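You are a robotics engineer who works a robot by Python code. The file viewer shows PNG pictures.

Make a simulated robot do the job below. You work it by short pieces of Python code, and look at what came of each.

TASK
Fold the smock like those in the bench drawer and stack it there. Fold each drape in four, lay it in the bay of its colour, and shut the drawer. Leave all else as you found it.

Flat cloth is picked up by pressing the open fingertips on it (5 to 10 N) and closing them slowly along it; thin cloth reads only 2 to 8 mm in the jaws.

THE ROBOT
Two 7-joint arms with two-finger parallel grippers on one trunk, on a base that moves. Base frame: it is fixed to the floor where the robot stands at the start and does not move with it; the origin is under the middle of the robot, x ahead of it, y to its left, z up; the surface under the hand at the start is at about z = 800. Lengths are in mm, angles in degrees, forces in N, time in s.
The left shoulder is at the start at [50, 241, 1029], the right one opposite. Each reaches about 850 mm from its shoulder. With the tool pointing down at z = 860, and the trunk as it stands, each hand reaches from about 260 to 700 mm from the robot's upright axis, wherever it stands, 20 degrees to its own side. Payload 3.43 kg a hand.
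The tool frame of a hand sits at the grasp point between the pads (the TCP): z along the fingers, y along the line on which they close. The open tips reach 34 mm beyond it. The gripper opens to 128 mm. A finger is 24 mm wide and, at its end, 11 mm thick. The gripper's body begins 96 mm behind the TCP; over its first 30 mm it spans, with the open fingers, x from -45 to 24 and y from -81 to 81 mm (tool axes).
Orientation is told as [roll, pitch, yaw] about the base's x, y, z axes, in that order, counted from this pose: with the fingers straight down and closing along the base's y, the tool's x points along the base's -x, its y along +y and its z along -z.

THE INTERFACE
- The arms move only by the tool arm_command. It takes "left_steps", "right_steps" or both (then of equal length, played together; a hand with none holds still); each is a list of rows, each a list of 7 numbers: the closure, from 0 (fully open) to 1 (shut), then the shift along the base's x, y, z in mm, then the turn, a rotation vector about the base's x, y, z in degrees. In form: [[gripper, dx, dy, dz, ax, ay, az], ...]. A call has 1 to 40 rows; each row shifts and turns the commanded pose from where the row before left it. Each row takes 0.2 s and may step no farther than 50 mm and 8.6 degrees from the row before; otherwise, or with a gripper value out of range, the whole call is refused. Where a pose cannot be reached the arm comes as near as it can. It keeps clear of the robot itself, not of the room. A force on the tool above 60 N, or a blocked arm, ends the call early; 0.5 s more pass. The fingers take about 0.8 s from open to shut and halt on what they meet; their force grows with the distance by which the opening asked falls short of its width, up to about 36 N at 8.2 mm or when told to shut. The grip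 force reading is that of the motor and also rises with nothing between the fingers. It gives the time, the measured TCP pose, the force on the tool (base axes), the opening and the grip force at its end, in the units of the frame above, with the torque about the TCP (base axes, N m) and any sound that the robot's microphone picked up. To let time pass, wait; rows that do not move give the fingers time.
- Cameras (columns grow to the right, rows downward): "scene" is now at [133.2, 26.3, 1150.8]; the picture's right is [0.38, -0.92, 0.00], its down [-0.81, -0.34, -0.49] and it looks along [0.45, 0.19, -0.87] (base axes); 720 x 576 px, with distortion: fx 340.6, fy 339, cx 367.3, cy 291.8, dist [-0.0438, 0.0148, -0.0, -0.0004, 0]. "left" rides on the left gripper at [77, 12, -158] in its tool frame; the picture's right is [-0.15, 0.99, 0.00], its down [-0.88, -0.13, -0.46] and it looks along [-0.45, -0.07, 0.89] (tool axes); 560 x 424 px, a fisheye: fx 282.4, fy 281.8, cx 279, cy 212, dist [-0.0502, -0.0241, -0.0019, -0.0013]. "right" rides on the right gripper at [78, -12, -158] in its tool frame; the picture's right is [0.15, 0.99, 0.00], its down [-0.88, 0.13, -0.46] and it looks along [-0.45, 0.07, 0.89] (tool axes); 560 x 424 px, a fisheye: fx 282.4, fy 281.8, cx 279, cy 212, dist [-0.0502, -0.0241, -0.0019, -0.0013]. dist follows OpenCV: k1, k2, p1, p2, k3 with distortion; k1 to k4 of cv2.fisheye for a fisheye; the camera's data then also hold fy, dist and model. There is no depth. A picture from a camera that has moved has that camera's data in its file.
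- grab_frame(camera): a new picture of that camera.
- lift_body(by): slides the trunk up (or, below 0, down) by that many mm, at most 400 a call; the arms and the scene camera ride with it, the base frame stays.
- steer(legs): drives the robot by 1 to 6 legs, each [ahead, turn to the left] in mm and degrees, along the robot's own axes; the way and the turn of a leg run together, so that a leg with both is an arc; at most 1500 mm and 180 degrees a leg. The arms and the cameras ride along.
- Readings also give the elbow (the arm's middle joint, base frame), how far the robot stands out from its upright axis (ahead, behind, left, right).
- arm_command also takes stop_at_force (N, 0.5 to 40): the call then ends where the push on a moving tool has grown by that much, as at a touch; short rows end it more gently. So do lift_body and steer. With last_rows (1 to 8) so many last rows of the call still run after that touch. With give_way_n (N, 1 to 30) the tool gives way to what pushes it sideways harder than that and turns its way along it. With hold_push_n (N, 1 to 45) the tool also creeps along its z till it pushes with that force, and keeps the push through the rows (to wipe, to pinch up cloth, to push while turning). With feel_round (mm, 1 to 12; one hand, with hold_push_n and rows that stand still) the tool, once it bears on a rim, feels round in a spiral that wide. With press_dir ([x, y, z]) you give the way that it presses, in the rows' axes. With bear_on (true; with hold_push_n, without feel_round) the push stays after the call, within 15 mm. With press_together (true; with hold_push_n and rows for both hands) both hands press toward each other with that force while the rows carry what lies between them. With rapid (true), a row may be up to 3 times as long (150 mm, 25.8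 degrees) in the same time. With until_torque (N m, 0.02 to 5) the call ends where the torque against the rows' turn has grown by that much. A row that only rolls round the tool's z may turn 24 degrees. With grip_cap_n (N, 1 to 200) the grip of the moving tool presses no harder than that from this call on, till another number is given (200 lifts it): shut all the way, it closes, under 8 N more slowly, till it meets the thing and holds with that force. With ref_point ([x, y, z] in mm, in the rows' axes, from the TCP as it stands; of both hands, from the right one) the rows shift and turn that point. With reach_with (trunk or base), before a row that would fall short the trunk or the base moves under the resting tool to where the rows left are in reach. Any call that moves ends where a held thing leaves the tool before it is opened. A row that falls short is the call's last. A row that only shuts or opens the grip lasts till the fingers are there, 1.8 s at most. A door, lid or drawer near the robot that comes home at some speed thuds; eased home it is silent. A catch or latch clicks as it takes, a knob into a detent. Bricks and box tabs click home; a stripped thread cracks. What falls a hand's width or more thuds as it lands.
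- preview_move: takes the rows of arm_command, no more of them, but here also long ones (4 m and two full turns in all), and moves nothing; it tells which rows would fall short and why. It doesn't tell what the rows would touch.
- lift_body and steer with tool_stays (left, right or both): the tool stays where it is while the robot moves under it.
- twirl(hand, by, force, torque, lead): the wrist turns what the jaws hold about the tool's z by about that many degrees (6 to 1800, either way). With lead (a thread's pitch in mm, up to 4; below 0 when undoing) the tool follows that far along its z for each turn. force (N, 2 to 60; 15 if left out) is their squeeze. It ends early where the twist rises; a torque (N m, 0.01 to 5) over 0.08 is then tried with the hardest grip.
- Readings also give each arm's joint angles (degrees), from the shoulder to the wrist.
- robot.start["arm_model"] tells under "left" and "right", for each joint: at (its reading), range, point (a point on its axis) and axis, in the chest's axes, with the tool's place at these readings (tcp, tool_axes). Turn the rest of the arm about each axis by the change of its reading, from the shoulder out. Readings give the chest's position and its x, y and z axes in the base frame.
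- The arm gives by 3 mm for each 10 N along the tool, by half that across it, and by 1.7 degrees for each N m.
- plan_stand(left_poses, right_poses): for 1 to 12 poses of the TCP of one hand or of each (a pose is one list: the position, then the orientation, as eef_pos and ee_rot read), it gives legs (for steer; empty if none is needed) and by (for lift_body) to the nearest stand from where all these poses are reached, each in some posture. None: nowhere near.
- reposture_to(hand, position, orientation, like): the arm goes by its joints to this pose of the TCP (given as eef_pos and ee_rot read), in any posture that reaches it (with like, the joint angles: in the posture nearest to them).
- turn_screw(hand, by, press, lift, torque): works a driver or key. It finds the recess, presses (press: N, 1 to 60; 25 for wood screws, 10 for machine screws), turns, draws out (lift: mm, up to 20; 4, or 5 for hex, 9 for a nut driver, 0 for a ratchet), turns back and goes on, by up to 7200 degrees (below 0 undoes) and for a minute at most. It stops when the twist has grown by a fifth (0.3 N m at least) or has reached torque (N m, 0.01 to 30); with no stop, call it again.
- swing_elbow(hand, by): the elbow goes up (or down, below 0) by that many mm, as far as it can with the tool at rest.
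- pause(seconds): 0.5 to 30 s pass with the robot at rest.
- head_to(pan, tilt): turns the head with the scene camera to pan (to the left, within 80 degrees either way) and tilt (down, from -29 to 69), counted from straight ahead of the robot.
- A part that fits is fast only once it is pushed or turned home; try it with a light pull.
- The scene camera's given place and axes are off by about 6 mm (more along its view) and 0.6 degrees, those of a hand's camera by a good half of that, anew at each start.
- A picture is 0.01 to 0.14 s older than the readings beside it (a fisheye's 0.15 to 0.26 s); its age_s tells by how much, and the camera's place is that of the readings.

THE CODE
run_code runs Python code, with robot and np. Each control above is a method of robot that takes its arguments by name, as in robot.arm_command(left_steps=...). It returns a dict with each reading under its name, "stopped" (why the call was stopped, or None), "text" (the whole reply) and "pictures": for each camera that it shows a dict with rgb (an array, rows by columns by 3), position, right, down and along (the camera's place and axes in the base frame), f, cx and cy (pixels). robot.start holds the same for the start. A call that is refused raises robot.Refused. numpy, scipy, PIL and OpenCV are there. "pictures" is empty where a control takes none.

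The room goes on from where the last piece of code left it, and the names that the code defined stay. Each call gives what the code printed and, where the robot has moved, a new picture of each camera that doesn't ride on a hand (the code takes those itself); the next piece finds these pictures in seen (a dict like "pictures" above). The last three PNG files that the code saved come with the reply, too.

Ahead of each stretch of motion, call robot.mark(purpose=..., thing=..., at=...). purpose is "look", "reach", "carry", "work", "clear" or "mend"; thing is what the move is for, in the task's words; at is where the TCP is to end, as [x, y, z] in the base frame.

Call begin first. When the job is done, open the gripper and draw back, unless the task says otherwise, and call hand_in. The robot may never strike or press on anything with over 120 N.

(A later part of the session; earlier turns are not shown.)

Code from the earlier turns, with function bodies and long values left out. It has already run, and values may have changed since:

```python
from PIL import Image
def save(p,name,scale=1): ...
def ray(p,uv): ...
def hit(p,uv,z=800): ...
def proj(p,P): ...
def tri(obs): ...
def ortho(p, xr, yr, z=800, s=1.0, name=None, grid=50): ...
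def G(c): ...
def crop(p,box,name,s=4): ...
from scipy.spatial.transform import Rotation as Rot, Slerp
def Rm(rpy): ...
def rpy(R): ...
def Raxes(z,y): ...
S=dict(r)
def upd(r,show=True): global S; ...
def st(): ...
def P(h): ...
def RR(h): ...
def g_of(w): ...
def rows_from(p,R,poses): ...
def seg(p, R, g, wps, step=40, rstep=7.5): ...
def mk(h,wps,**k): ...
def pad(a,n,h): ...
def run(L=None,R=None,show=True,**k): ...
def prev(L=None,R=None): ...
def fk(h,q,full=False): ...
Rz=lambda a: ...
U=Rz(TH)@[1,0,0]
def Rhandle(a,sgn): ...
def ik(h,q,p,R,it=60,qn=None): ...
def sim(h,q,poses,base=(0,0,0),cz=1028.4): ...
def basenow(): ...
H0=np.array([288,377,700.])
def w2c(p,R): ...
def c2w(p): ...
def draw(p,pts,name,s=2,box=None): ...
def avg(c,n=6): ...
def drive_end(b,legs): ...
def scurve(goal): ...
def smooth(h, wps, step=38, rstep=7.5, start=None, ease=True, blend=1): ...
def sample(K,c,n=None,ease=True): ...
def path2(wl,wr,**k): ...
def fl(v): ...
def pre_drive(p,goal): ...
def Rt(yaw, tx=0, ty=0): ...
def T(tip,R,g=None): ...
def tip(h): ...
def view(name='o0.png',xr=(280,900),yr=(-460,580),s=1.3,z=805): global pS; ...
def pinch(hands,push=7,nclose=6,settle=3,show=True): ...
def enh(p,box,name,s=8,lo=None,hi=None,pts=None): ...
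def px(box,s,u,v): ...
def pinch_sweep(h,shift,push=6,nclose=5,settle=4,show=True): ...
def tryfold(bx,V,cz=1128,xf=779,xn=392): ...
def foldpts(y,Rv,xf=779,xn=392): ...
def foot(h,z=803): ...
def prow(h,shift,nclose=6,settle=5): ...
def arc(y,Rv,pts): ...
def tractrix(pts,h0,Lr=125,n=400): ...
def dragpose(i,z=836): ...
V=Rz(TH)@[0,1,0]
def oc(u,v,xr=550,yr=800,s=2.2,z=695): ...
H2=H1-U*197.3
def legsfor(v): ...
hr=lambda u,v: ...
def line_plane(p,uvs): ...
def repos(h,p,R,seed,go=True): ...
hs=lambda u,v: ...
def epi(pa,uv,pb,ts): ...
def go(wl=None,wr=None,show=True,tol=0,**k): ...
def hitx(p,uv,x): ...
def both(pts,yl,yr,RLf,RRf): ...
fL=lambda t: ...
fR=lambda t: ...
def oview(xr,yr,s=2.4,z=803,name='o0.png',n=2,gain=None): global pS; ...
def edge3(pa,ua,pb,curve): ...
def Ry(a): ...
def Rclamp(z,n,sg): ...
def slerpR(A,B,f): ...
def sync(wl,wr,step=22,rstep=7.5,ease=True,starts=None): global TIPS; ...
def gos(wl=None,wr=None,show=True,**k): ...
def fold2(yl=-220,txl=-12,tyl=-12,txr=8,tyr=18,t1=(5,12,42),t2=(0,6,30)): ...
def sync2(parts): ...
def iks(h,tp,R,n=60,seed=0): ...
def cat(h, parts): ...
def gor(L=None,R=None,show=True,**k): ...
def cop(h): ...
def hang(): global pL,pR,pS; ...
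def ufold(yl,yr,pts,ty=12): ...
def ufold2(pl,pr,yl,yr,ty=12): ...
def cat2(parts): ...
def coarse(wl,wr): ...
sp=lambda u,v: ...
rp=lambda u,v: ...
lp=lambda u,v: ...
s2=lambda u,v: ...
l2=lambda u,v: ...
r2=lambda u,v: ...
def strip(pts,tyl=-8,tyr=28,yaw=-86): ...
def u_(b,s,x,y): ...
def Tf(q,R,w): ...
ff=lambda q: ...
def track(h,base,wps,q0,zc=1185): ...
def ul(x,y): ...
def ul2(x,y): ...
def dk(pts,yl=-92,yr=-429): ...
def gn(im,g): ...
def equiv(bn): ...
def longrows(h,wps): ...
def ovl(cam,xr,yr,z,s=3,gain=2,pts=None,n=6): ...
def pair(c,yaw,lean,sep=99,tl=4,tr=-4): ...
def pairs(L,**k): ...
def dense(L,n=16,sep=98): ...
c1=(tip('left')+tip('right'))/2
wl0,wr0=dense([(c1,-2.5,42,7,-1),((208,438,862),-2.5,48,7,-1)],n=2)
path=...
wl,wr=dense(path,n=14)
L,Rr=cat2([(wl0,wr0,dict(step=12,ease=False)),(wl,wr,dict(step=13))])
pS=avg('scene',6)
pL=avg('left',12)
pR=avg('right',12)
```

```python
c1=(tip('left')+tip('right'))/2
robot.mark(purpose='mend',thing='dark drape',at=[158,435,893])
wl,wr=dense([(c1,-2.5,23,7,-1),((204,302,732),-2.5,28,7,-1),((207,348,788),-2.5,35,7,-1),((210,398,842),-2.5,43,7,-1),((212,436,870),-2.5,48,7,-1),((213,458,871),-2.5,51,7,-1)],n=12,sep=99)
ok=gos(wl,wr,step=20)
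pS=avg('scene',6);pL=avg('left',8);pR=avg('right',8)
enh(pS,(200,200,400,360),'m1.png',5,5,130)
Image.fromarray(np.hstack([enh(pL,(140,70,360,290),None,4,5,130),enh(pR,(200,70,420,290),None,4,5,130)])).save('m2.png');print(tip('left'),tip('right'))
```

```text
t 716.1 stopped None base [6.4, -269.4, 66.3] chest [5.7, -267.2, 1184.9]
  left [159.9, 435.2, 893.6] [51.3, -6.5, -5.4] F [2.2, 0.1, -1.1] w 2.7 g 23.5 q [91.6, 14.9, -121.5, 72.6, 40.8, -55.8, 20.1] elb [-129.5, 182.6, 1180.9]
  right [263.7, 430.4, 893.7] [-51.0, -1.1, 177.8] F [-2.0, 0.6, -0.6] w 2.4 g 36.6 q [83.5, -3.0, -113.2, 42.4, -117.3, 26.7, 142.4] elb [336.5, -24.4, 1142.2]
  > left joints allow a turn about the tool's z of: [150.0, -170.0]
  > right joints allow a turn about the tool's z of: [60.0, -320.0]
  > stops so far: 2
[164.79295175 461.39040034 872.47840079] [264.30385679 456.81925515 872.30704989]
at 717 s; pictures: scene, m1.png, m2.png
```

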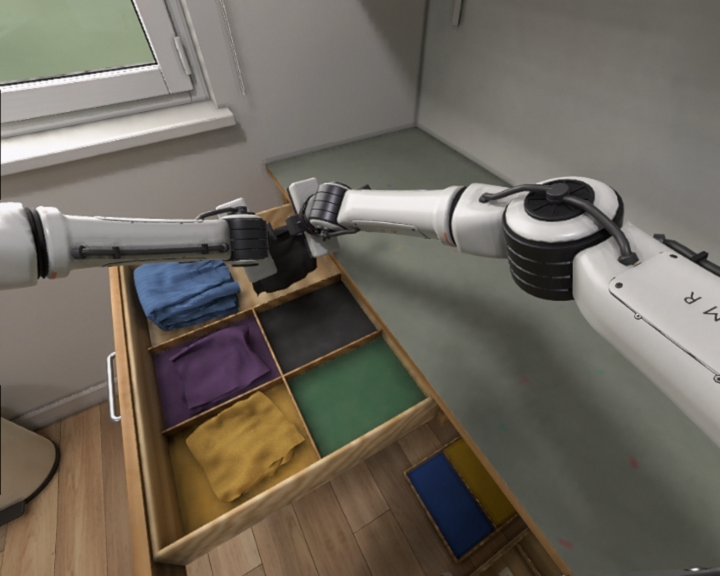

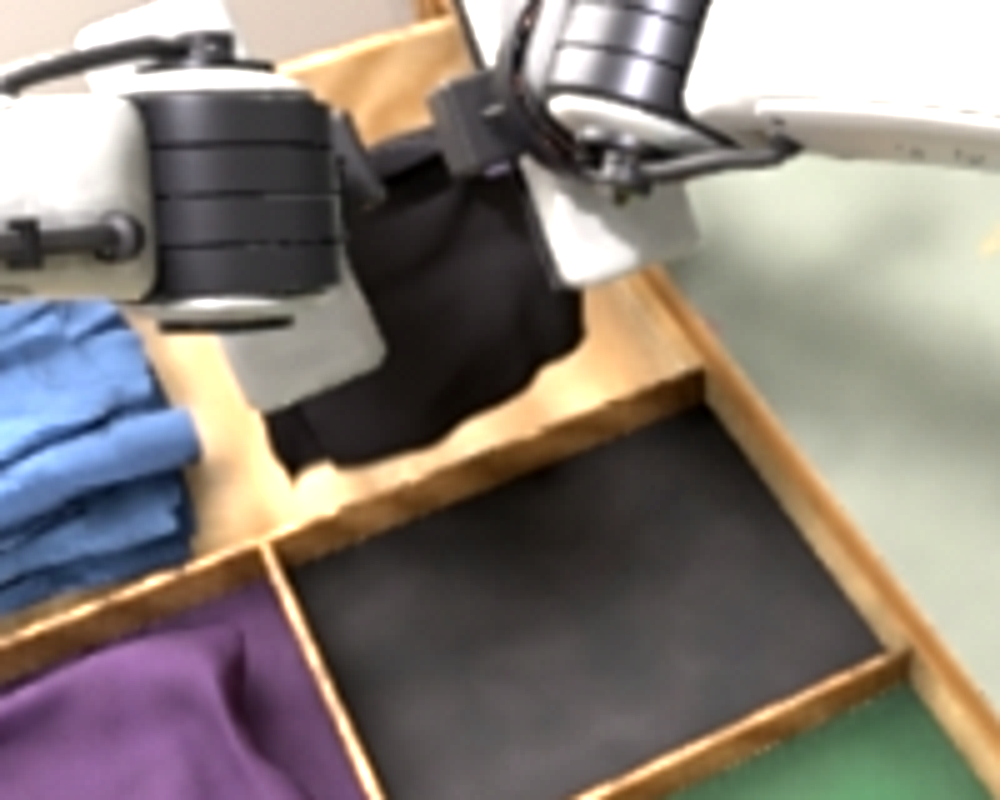

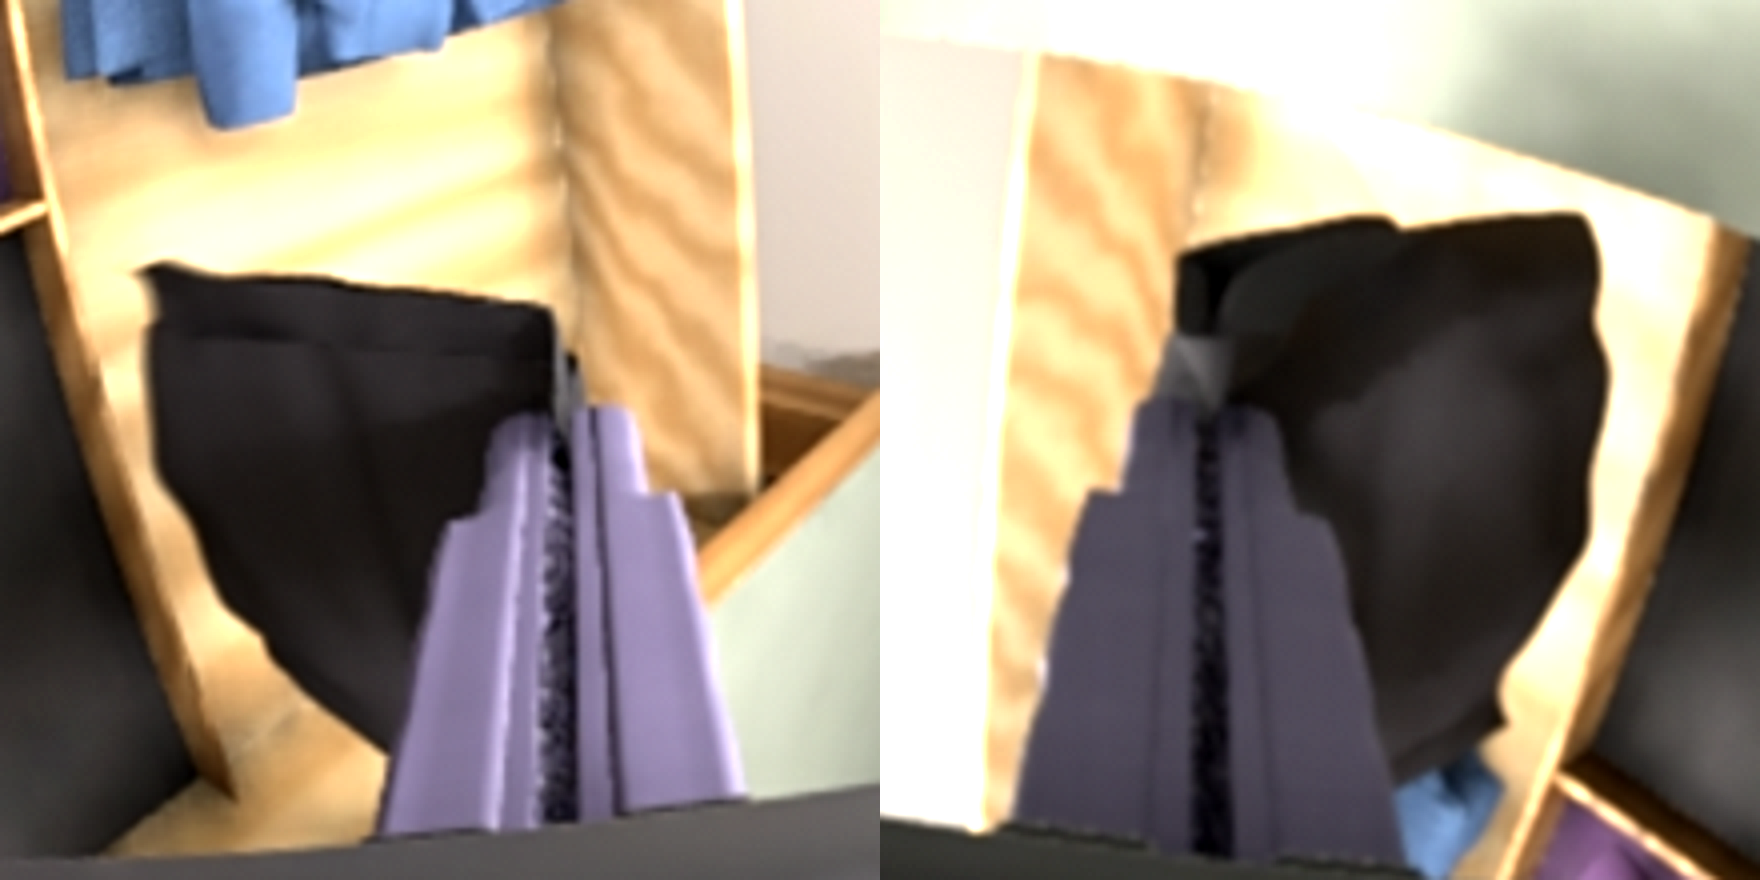

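```python
print(tri([(pS,(258.6,295.6)),(pL,(175,138))]))
print(tri([(pS,(316.6,269)),(pR,(376,125))]))
print(tri([(pS,(287,288)),(pL,(179.5,190)),(pR,(377.5,206))]))
for z in (690,705,720): print(z,hit(pR,[(326,125),(376,125),(382,165),(377.5,206),(355,243)],z).round(),hit(pL,[(175,138),(179.5,190),(195,222)],z).round())
print('divider top L',hit(pL,[(153,122),(198,269)],688).round(),'base',hit(pL,[(146,130),(188,262)],665).round())
```

```text
(array([146.9, 480.9, 695.8]), [5.9, 5.9])
(array([308.3, 496.8, 684.9]), [1.0, 1.0])
(array([212.1, 462.4, 701.1]), [3.7, 4.7, 1.2])
690 [[289. 578. 690.]
 [308. 495. 690.]
 [261. 475. 690.]
 [207. 467. 690.]
 [139. 486. 690.]] [[154. 488. 690.]
 [221. 472. 690.]
 [278. 479. 690.]]
705 [[292. 565. 705.]
 [310. 486. 705.]
 [264. 467. 705.]
 [213. 459. 705.]
 [149. 477. 705.]] [[150. 480. 705.]
 [213. 465. 705.]
 [267. 471. 705.]]
720 [[294. 552. 720.]
 [311. 477. 720.]
 [268. 459. 720.]
 [219. 452. 720.]
 [159. 469. 720.]] [[145. 472. 720.]
 [205. 458. 720.]
 [257. 464. 720.]]
divider top L [[124. 465. 688.]
 [355. 455. 688.]] base [[134. 463. 665.]
 [352. 454. 665.]]
at 717 s; pictures: none, as the robot has not moved
```

```python
c1=(tip('left')+tip('right'))/2
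robot.mark(purpose='carry',thing='dark drape',at=[156,260,722])
path=[(c1,-2.5,51,7,-1),((214,451,860),-2.5,49,7,-1),((214,440,843),-2.5,47,7,-1),((213,420,823),-2.5,44,7,-1),((212,387,790),-2.5,39,7,-1),((211,350,753),-2.5,33,7,-1),((210,313,719),-2.5,28,7,-1),((209,287,699),-2.5,24,7,-1),((209,272,691),-2.5,21,7,-1)]
wl,wr=dense(path,n=18,sep=99)
ok=gos(wl,wr,step=13)
pL=avg('left',12);pR=avg('right',12)
Image.fromarray(np.hstack([enh(pL,(220,90,430,290),None,4,5,85),enh(pR,(130,80,350,280),None,4,5,85)])).save('m1.png')
Image.fromarray(np.hstack([gn(ortho(p,(90,360),(230,470),zz,3.4),2.6) for p,zz in ((pL,672),(pR,672))])).save('m2.png');print(tip('left'),tip('right'))
```

```text
t 721.7 stopped None base [6.4, -269.3, 66.3] chest [5.4, -266.2, 1184.9]
  left [153.8, 261.4, 720.2] [21.3, -6.6, -4.1] F [1.8, 0.4, -0.1] w 2.7 g 23.4 q [78.2, 13.0, -121.0, 77.2, 57.4, -51.3, 16.8] elb [-122.5, 169.1, 1113.0]
  right [256.9, 255.2, 721.9] [-21.3, -0.9, 177.8] F [-1.8, 0.0, -0.2] w 2.4 g 35.5 q [76.7, 5.8, -119.2, 60.8, -105.4, 40.6, 138.2] elb [382.8, -50.4, 1107.1]
  > left joints allow a turn about the tool's z of: [150.0, -170.0]
  > right joints allow a turn about the tool's z of: [40.0, -310.0]
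  > stops so far: 2
[158.31463605 273.45861752 688.73243249] [256.87690842 267.56053902 690.22640624]
at 722 s; pictures: scene, m1.png, m2.png
```

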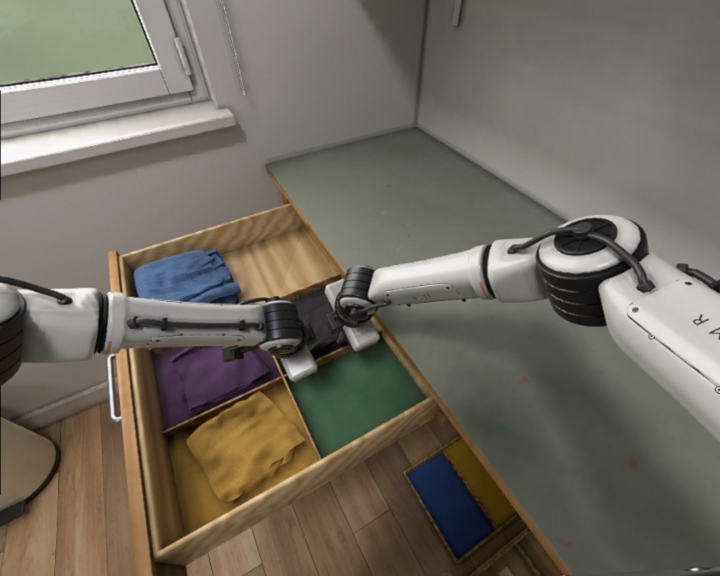

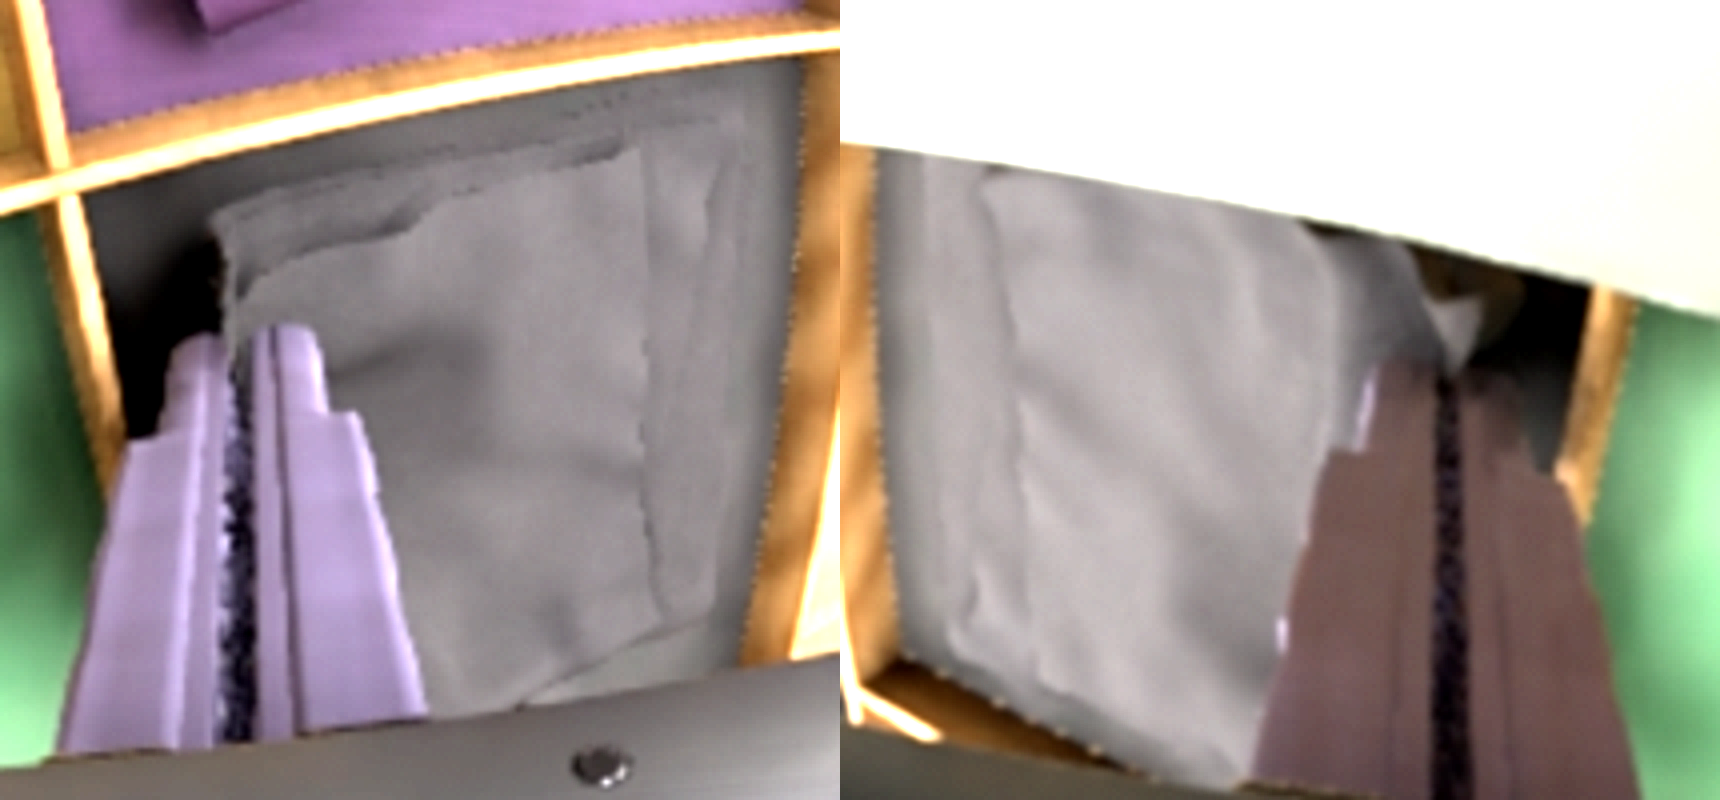

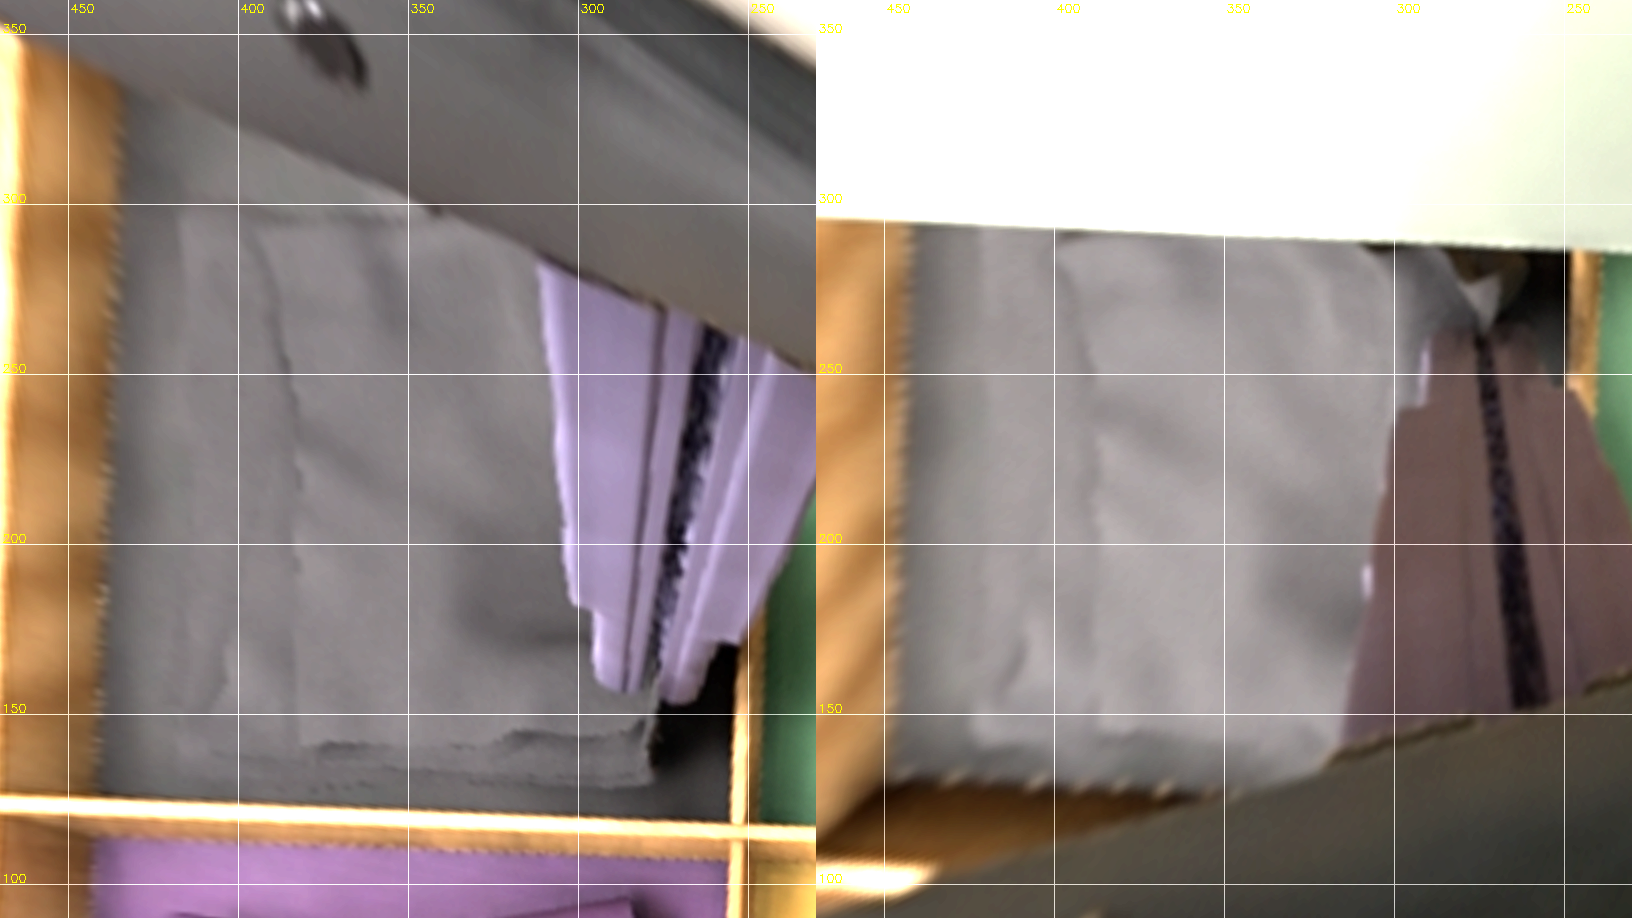

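```python
robot.mark(purpose='clear',thing='dark drape',at=[140,200,870])
g18=g_of(18);g24=g_of(24)
tl,tr=tip('left'),tip('right');RLc,RRc=RR('left'),RR('right')
d=np.array([0,6,2.])
L,Rr=cat2([([T(tl+d,RLc,g18)],[T(tr+d,RRc,g18)],dict(step=3,ease=False)),
 ([T(tl+d,RLc,g18)],[T(tr+d,RRc,g18)],dict(step=3,ease=False)),
 ([T(tl+d+[-2,-6,30],RLc,g18),T((135,225,835),Rt(-2.5,10,24),g24)],[T(tr+d+[-1,-6,30],RRc,g18),T((250,215,840),Rt(177.5,-1,24),g24)],dict(step=20))])
print(len(L));ok=gor(L,Rr)
pL=avg('left',12);pR=avg('right',12);pS=avg('scene',8)
Image.fromarray(np.hstack([enh(pL,(150,100,370,300),None,4,5,85),enh(pR,(190,90,410,290),None,4,5,85)])).save('m1.png')
Image.fromarray(np.hstack([gn(ortho(p,(90,360),(230,470),zz,2.5),2.6) for p,zz in ((pL,672),(pR,672),(pS,672))])).save('m2.png');print(tip('left'),tip('right'))
```

```text
14
t 725.1 stopped None base [6.4, -269.3, 66.3] chest [6.4, -266.1, 1183.4]
  left [130.7, 210.1, 865.0] [24.2, -8.6, -4.2] F [0.4, -0.9, 0.3] w 22.8 g 0.0 q [95.9, 23.4, -116.4, 109.0, 59.1, -66.5, 28.3] elb [-172.1, 185.6, 1204.7]
  right [251.4, 203.6, 870.4] [-23.4, -2.0, 177.5] F [-0.8, -0.3, -0.1] w 23.3 g 0.1 q [97.5, 20.0, -117.2, 96.0, -107.3, 50.8, 154.3] elb [447.0, -80.5, 1209.5]
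  > left joints allow a turn about the tool's z of: [220.0, -220.0]
  > right joints allow a turn about the tool's z of: [20.0, -330.0]
  > stops so far: 2
[136.34569759 223.66031898 834.33660411] [250.90103837 217.13767755 839.21535115]
at 725 s; pictures: scene, m1.png, m2.png
```

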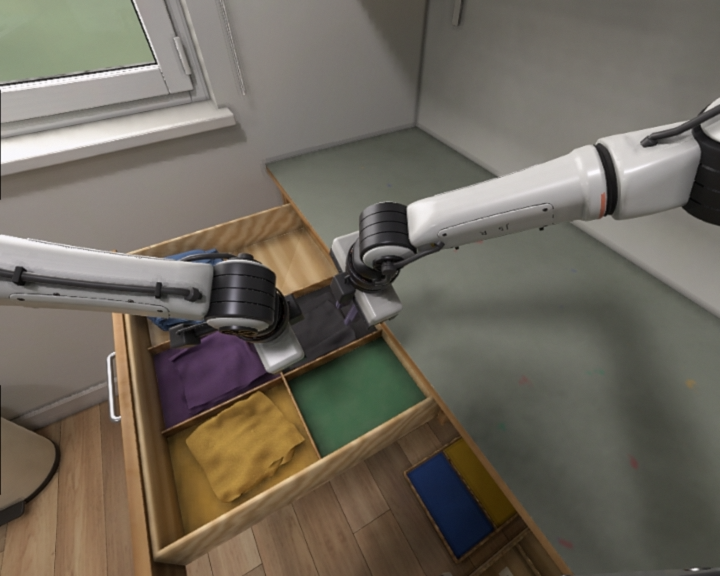

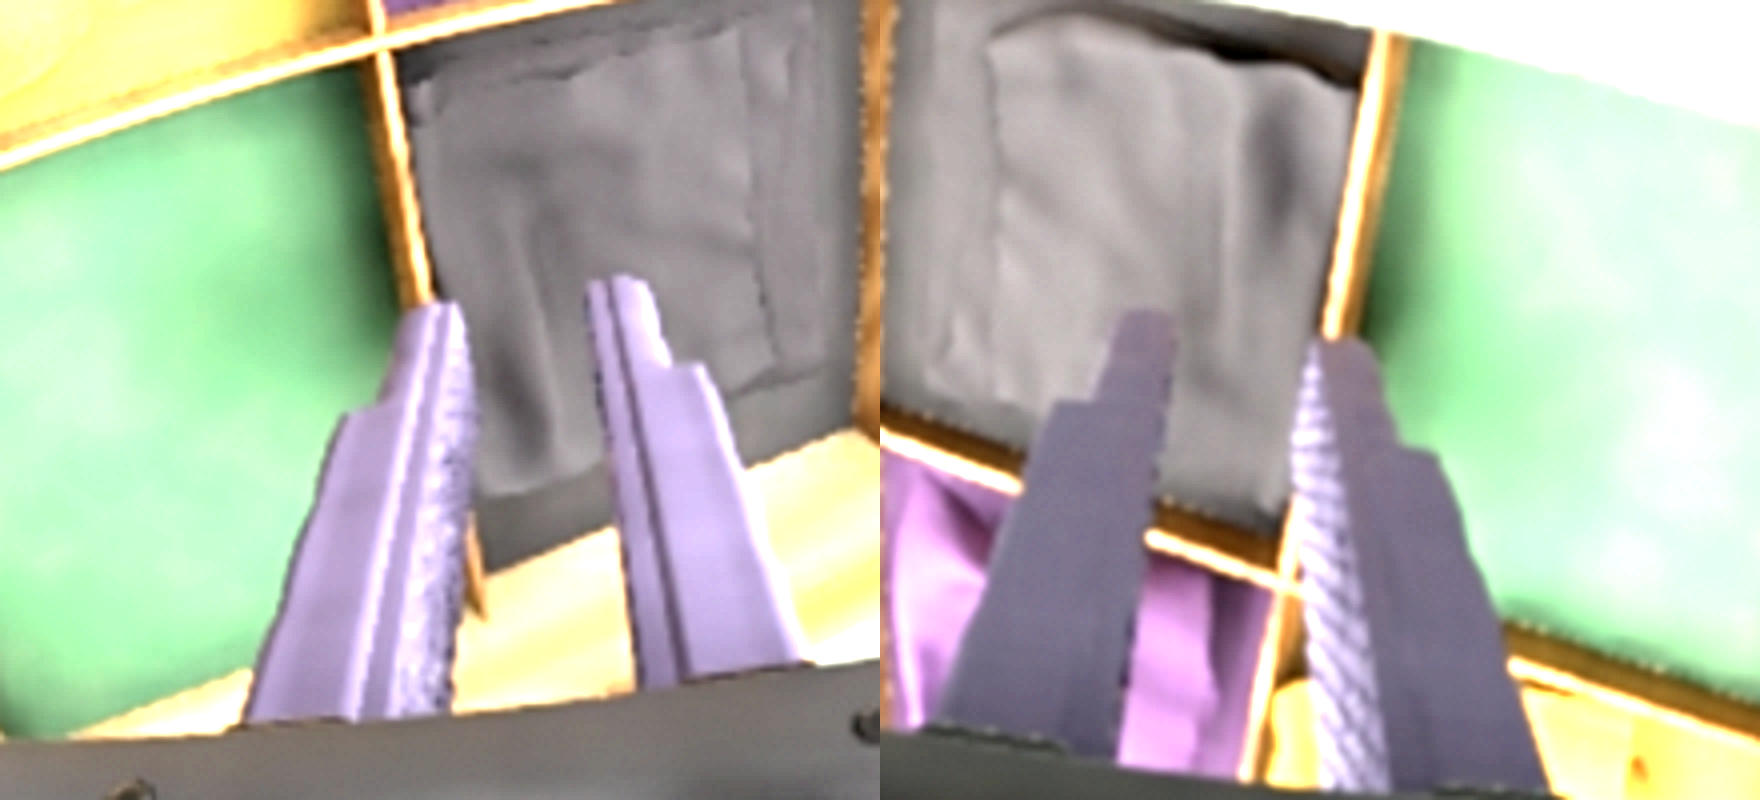

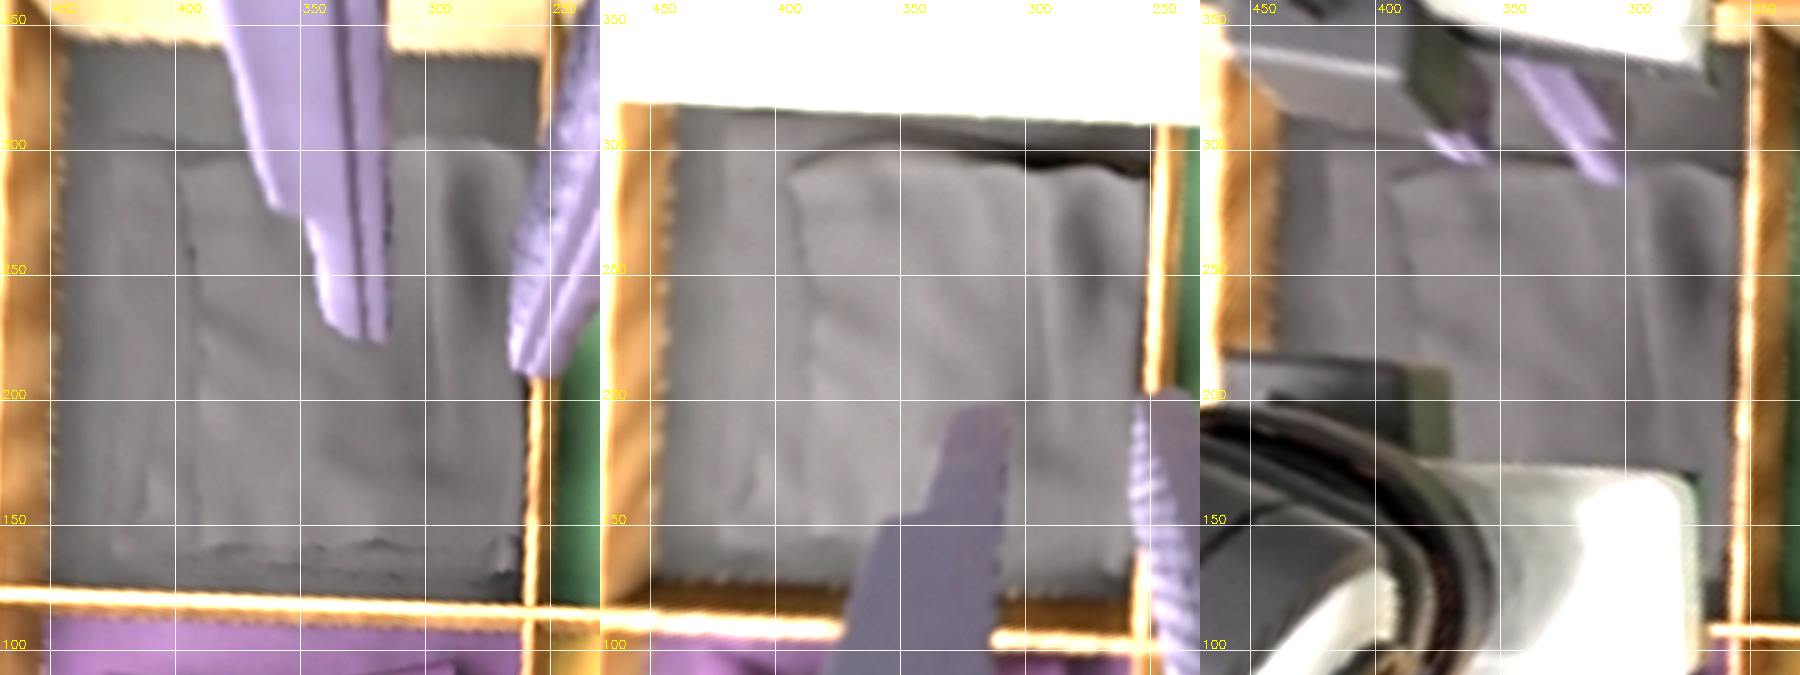

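```python
pS=avg('scene',16)
Image.fromarray(np.hstack([gn(ortho(p,(-150,130),(50,480),675,2.2),1.7) for p in (pS,pL)])).save('m1.png')
pL=avg('left',24);pR=avg('right',24)
def st2(im,lo,hi): return np.clip((im.astype(float)-lo)/(hi-lo)*255,0,255).astype(np.uint8)
Image.fromarray(np.hstack([st2(ortho(pL,(110,320),(240,450),672,4.4,grid=None),30,70),st2(ortho(pR,(110,320),(240,450),672,4.4,grid=None),35,80)])).save('m2.png')
```

```text
at 725 s; pictures: m1.png, m2.png
```

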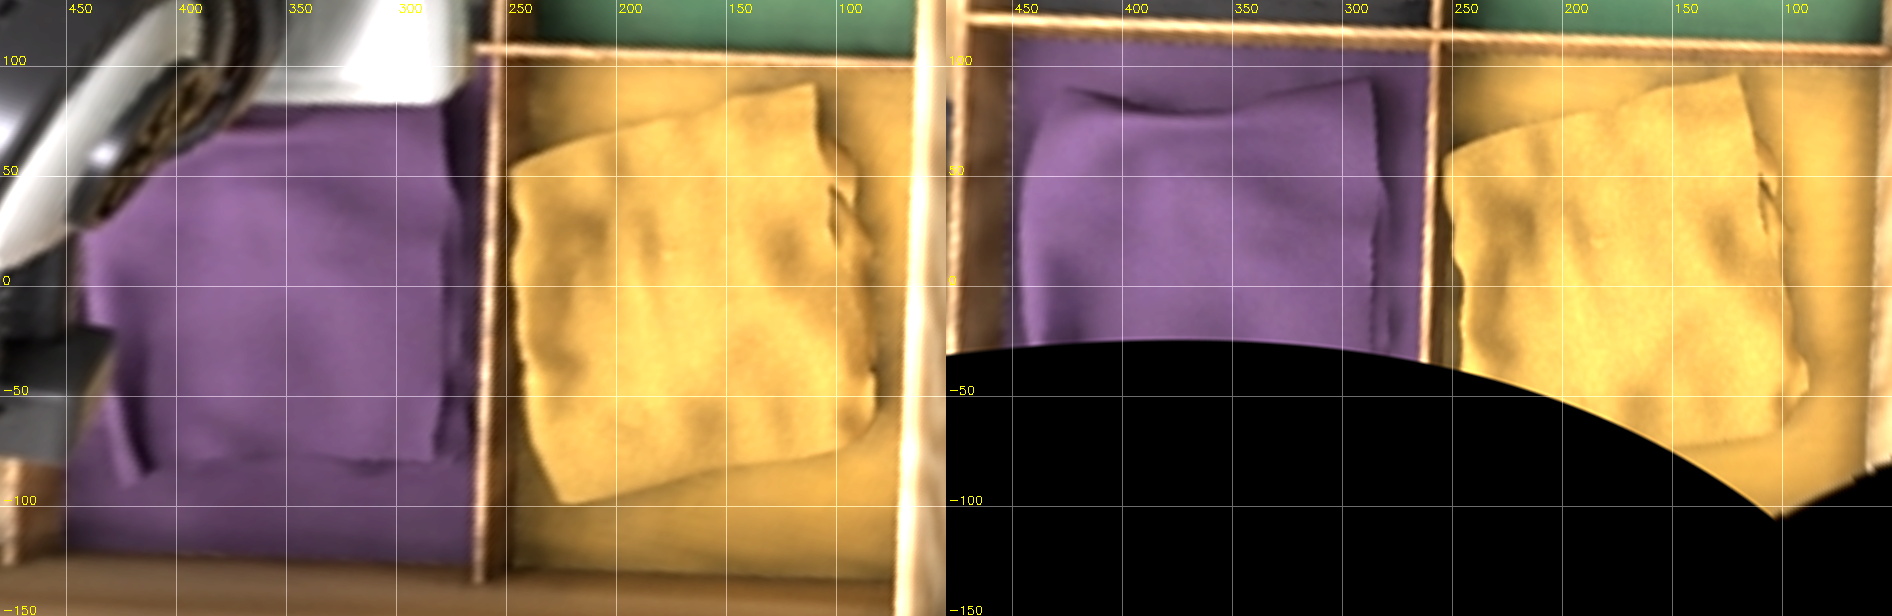

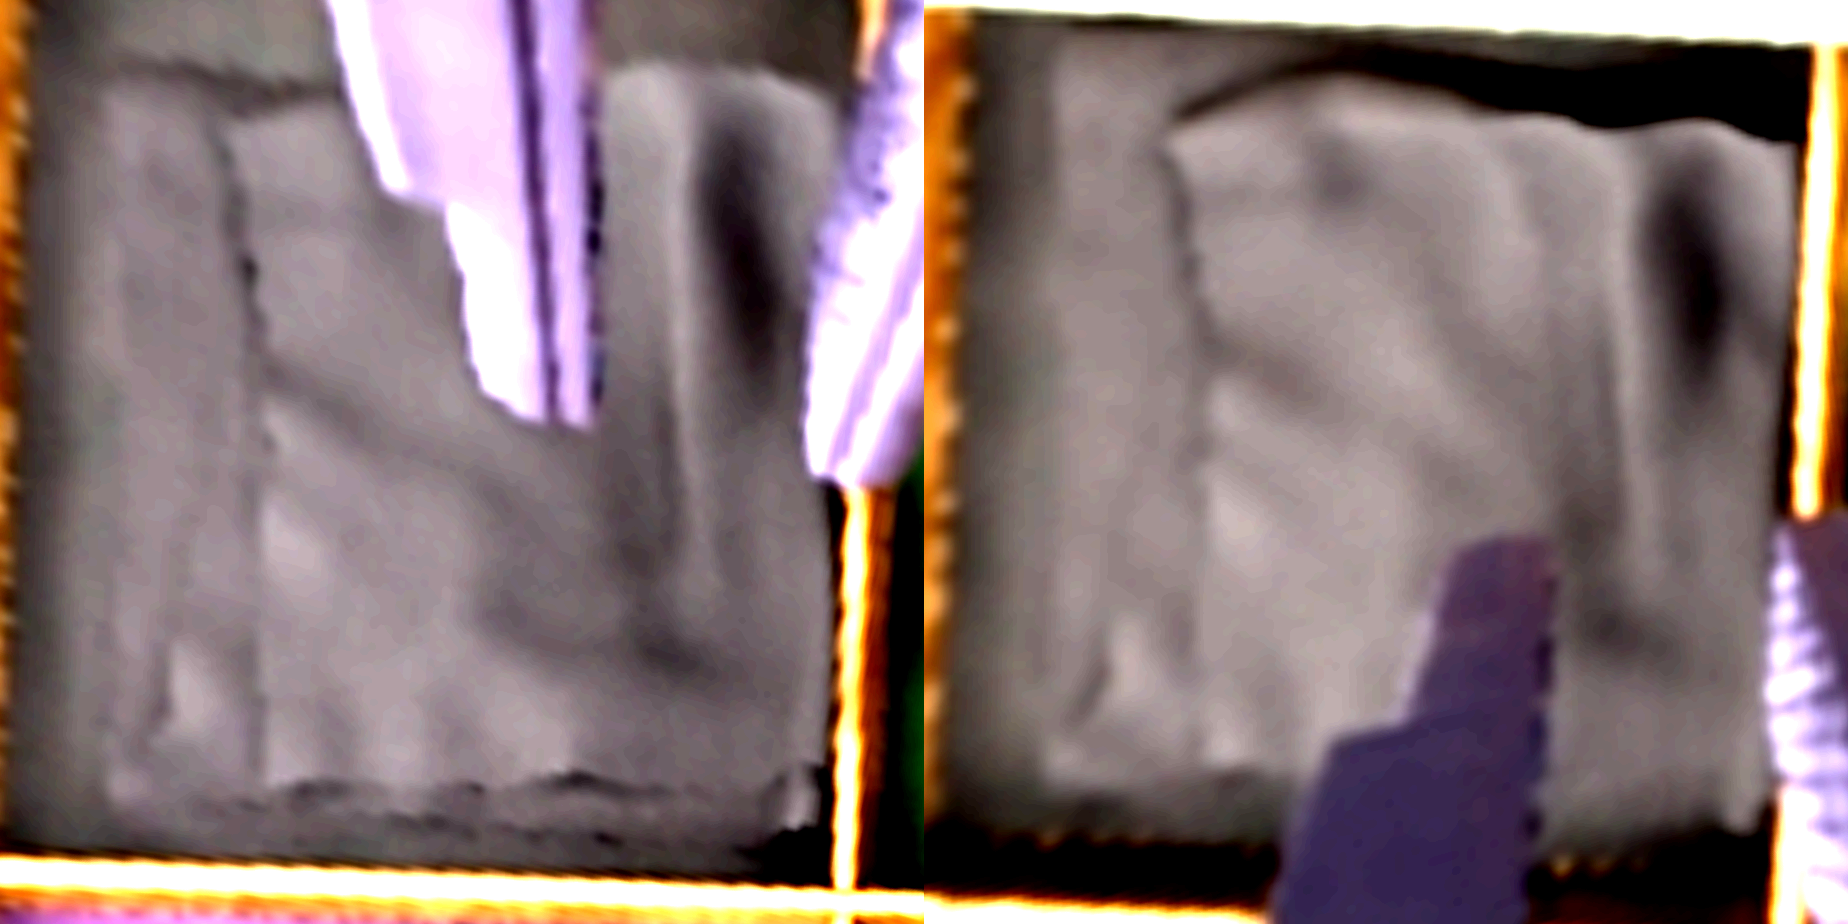

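```python
def Rsm(lean): return Rz(-12.5)@Rt(-90,0,lean)
def Rh2(a,b): 
    R=Rhandle(a,-1);return R@Rot.from_rotvec([0,b,0],degrees=True).as_matrix()
print(Rh2(50,25).round(2),Rsm(40).round(2),H0,H2,U,V)
bN=np.array(S['robot x, y, heading'])
for lean in (35,42):
  WL=[((170,290,800),Rz(-6)@Rt(-45,4,32)),((218,368,715),Rsm(lean)),((218,374,682),Rsm(lean)),((219,402,682),Rsm(lean)),((200,380,800),Rsm(lean)),((-100,370,860),Rh2(70,30)),((-235,360,770),Rh2(52,25))]+[(H2+U*d-V*20+19*Rh2(52,25)[:,2],Rh2(52,25)) for d in (0,120,240,360,477)]
  WR=[((275,130,870),Rt(177.5,-1,24))]+[((280,90,890),Rt(180,0,22))]*(len(WL)-1)
  print(lean,robot.preview_move(left_steps=longrows('left',WL),right_steps=longrows('right',WR))['text'])
for o in track('left',bN,WL,S['left_joint angles']): print(o)
```

```text
[[-0.24  0.77  0.6 ]
 [ 0.92 -0.03  0.4 ]
 [ 0.32  0.64 -0.69]] [[ 0.17  0.98  0.14]
 [ 0.75 -0.22  0.63]
 [ 0.64  0.   -0.77]] [288. 377. 700.] [-188.44855854  397.30330737  700.        ] [ 0.99926292 -0.03838781  0.        ] [0.03838781 0.99926292 0.        ]
35 left hand would fall short: row 7, 8, 9 (row 7: joint 7 at its end (1 is at the shoulder); short by 7.0 mm and 1.0 degrees; another posture of the arm reaches the last pose; with reach_with the robot looks for a place from which the rows are in reach)
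42 left hand would fall short: row 7, 8, 9 (row 7: joint 7 at its end (1 is at the shoulder); short by 42.0 mm and 5.0 degrees; another posture of the arm reaches the last pose; with reach_with the robot looks for a place from which the rows are in reach)
(np.float64(0.1), 21, [95, 11, -126, 91, 57, -59, -19])
(np.float64(0.1), 23, [75, 0, -124, 56, 43, -51, -75])
(np.float64(0.0), 20, [68, -3, -122, 46, 40, -47, -79])
(np.float64(0.0), 18, [66, -5, -118, 35, 42, -43, -88])
(np.float64(0.0), 33, [82, 10, -114, 72, 42, -61, -82])
(np.float64(0.5), 31, [95, 74, -116, 111, 58, -40, -100])
(np.float64(14.7), 2, [-17, 62, 7, 86, 97, -46, -170])
(np.float64(18.0), 0, [5, 56, -22, 74, 95, -35, -172])
(np.float64(0.3), 4, [55, 59, -99, 77, 123, -6, -168])
(np.float64(0.4), 12, [78, 36, -135, 76, 141, 10, -158])
(np.float64(4.2), 0, [81, 13, -147, 62, 144, 11, -139])
(np.float64(0.4), 7, [71, -4, -140, 34, 93, -5, -87])
at 725 s; pictures: scene
```

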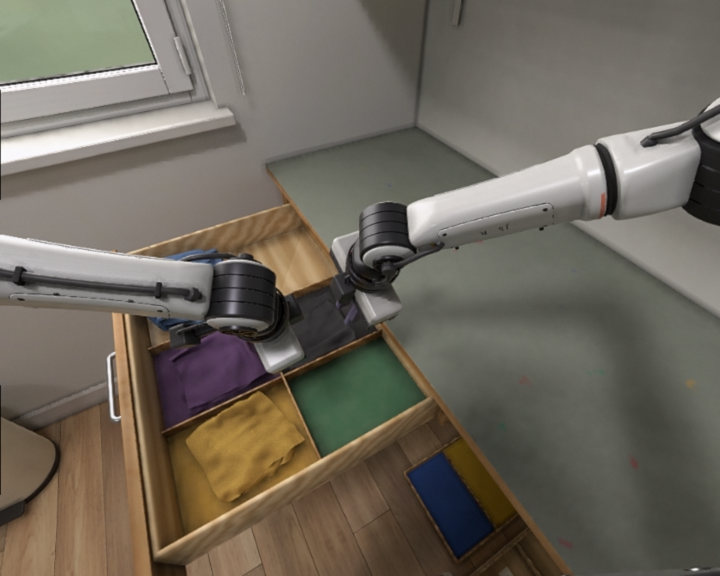

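```python
def Rsm(lean): return Rz(-12.5)@Rt(90,0,lean)
def Rh2(a,b): 
    R=Rhandle(a,1);return R@Rot.from_rotvec([0,-b,0],degrees=True).as_matrix()
print(Rh2(50,25).round(2))
for a,b in ((52,25),(58,20)):
  lean=33
  WL=[((170,290,800),Rz(-6)@Rt(45,4,30)),((218,368,715),Rsm(lean)),((218,374,682),Rsm(lean)),((219,402,682),Rsm(lean)),((200,380,800),Rsm(lean)),((-100,370,860),Rh2(70,28)),((-235,360,770),Rh2(a,b))]+[(H2+U*d-V*20+19*Rh2(a,b)[:,2],Rh2(a,b)) for d in (0,120,240,360,477)]
  WR=[((275,130,870),Rt(177.5,-1,24))]+[((280,90,890),Rt(180,0,22))]*(len(WL)-1)
  print(a,b,robot.preview_move(left_steps=longrows('left',WL),right_steps=longrows('right',WR))['text'])
  for o in track('left',bN,WL,S['left_joint angles']): print(o)
def elb(h,q,base=None,zc=1185):
    x,y,a=bN if base is None else base;A=Rz(a);c=np.array([x,y,zc])+A@np.array([2.5,0,0]);return (A@fk(h,q,True)[2][3]+c).round()
print(elb('right',S['right_joint angles']),S['right_elbow'])
for W in ([((275,130,870),Rt(177.5,-1,24)),((280,90,890),Rt(180,0,22))],[((275,130,860),Rt(190,-1,24)),((260,70,850),Rt(210,-5,22))]):
    print([(o[1],o[2],elb('right',o[2])) for o in track('right',bN,W,S['right_joint angles'])])
```

```text
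[[ 0.24 -0.77  0.6 ]
 [-0.92  0.03  0.4 ]
 [-0.32 -0.64 -0.69]]
52 25 every row is in reach
(np.float64(0.0), 37, [84, 17, -110, 90, 51, -69, 60])
(np.float64(0.0), 26, [68, 3, -102, 50, 45, -56, 81])
(np.float64(0.0), 21, [64, -2, -101, 39, 44, -50, 77])
(np.float64(0.0), 15, [63, -8, -97, 22, 49, -44, 65])
(np.float64(0.1), 35, [75, 12, -96, 65, 47, -66, 78])
(np.float64(0.3), 34, [74, 75, -91, 110, 62, -46, 71])
(np.float64(0.5), 18, [16, 84, -53, 84, 146, -26, -19])
(np.float64(0.0), 20, [32, 67, -69, 70, 144, -23, -22])
(np.float64(0.2), 23, [59, 58, -105, 77, 141, -5, -3])
(np.float64(0.5), 13, [77, 37, -134, 75, 141, 9, 20])
(np.float64(2.9), 2, [80, 14, -145, 63, 149, 11, 34])
(np.float64(0.4), 10, [71, -4, -137, 34, 90, -5, 94])
58 20 every row is in reach
(np.float64(0.0), 37, [84, 17, -110, 90, 51, -69, 60])
(np.float64(0.0), 26, [68, 3, -102, 50, 45, -56, 81])
(np.float64(0.0), 21, [64, -2, -101, 39, 44, -50, 77])
(np.float64(0.0), 15, [63, -8, -97, 22, 49, -44, 65])
(np.float64(0.1), 35, [75, 12, -96, 65, 47, -66, 78])
(np.float64(0.3), 34, [74, 75, -91, 110, 62, -46, 71])
(np.float64(0.0), 31, [59, 84, -94, 84, 133, -30, -5])
(np.float64(0.0), 27, [51, 67, -92, 70, 137, -24, -10])
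(np.float64(0.2), 32, [69, 55, -115, 76, 116, -11, 25])
(np.float64(0.4), 16, [79, 36, -131, 73, 68, -6, 92])
(np.float64(0.2), 19, [76, 18, -128, 59, 76, -11, 92])
(np.float64(0.2), 17, [67, -6, -122, 22, 116, -21, 51])
[ 449.  -83. 1215.] [447.0, -80.5, 1209.5]
[(18, [85, 39, -98, 118, -119, 69, 154], array([ 514., -160., 1160.])), (18, [89, 43, -98, 126, -116, 73, 154], array([ 525., -177., 1178.]))]
[(19, [107, 32, -125, 118, -115, 50, 153], array([ 492., -138., 1253.])), (15, [111, 34, -132, 128, -120, 45, 141], array([ 497., -152., 1268.]))]
at 725 s; pictures: scene
```

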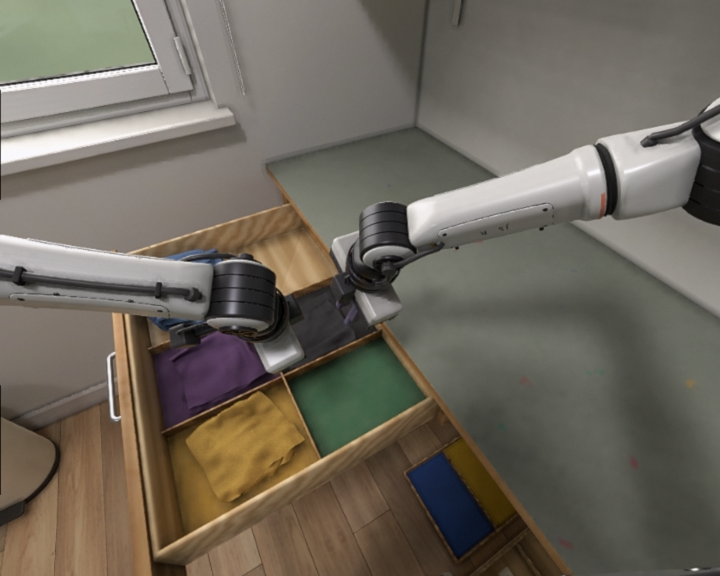

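```python
robot.mark(purpose='mend',thing='dark drape',at=[214,353,725])
g84=g_of(84)
Rs_=Rsm(34)
wl=[T((158,272,812),Rz(-6)@Rt(32,5,28),g_of(45)),T((205,345,752),Rz(-11)@Rt(78,1,33),g_of(78)),T((218,371,697),Rs_,g84)]
wr=[T((285,295,895),Rt(178,-1,35),g24),T((318,378,935),Rt(180,-1,46),g24),T((325,395,940),Rt(180,-1,48),g24)]
ok=gos(wl,wr,step=18,rstep=7.5)
pL=avg('left',12);pR=avg('right',12)
pts=[np.r_[(tip('left')+Rs_[:,1]*s*47.5)[:2]+[-2,-9],678] for s in (-1,1)]
Image.fromarray(np.hstack([enh(pL,(120,120,480,330),None,3,5,90,pts=np.array(pts)),enh(pR,(250,40,460,250),None,3,5,90,pts=np.array(pts))])).save('m1.png');print(tip('left'),pts)
```

```text
t 729.2 stopped None base [6.4, -269.3, 66.3] chest [5.3, -266.1, 1185.5]
  left [212.1, 354.5, 725.8] [0.2, -34.0, 77.2] F [0.2, -0.4, 0.6] w 86.9 g 0.1 q [66.2, 1.0, -103.2, 45.4, 43.3, -52.5, 81.1] elb [-67.9, 130.0, 1050.3]
  right [324.9, 367.5, 963.4] [-48.0, -0.4, -179.3] F [-1.4, -0.6, -0.2] w 23.3 g 0.1 q [95.6, 17.5, -112.3, 70.4, -113.4, 32.6, 139.3] elb [436.2, -74.9, 1208.0]
  > left joints allow a turn about the tool's z of: [260.0, -130.0]
  > right joints allow a turn about the tool's z of: [80.0, -330.0]
  > stops so far: 2
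[216.19644534 373.06626526 697.61289426] [array([260.57050568, 353.78538359, 678.        ]), array([167.822385  , 374.34714692, 678.        ])]
at 729 s; pictures: scene, m1.png
```

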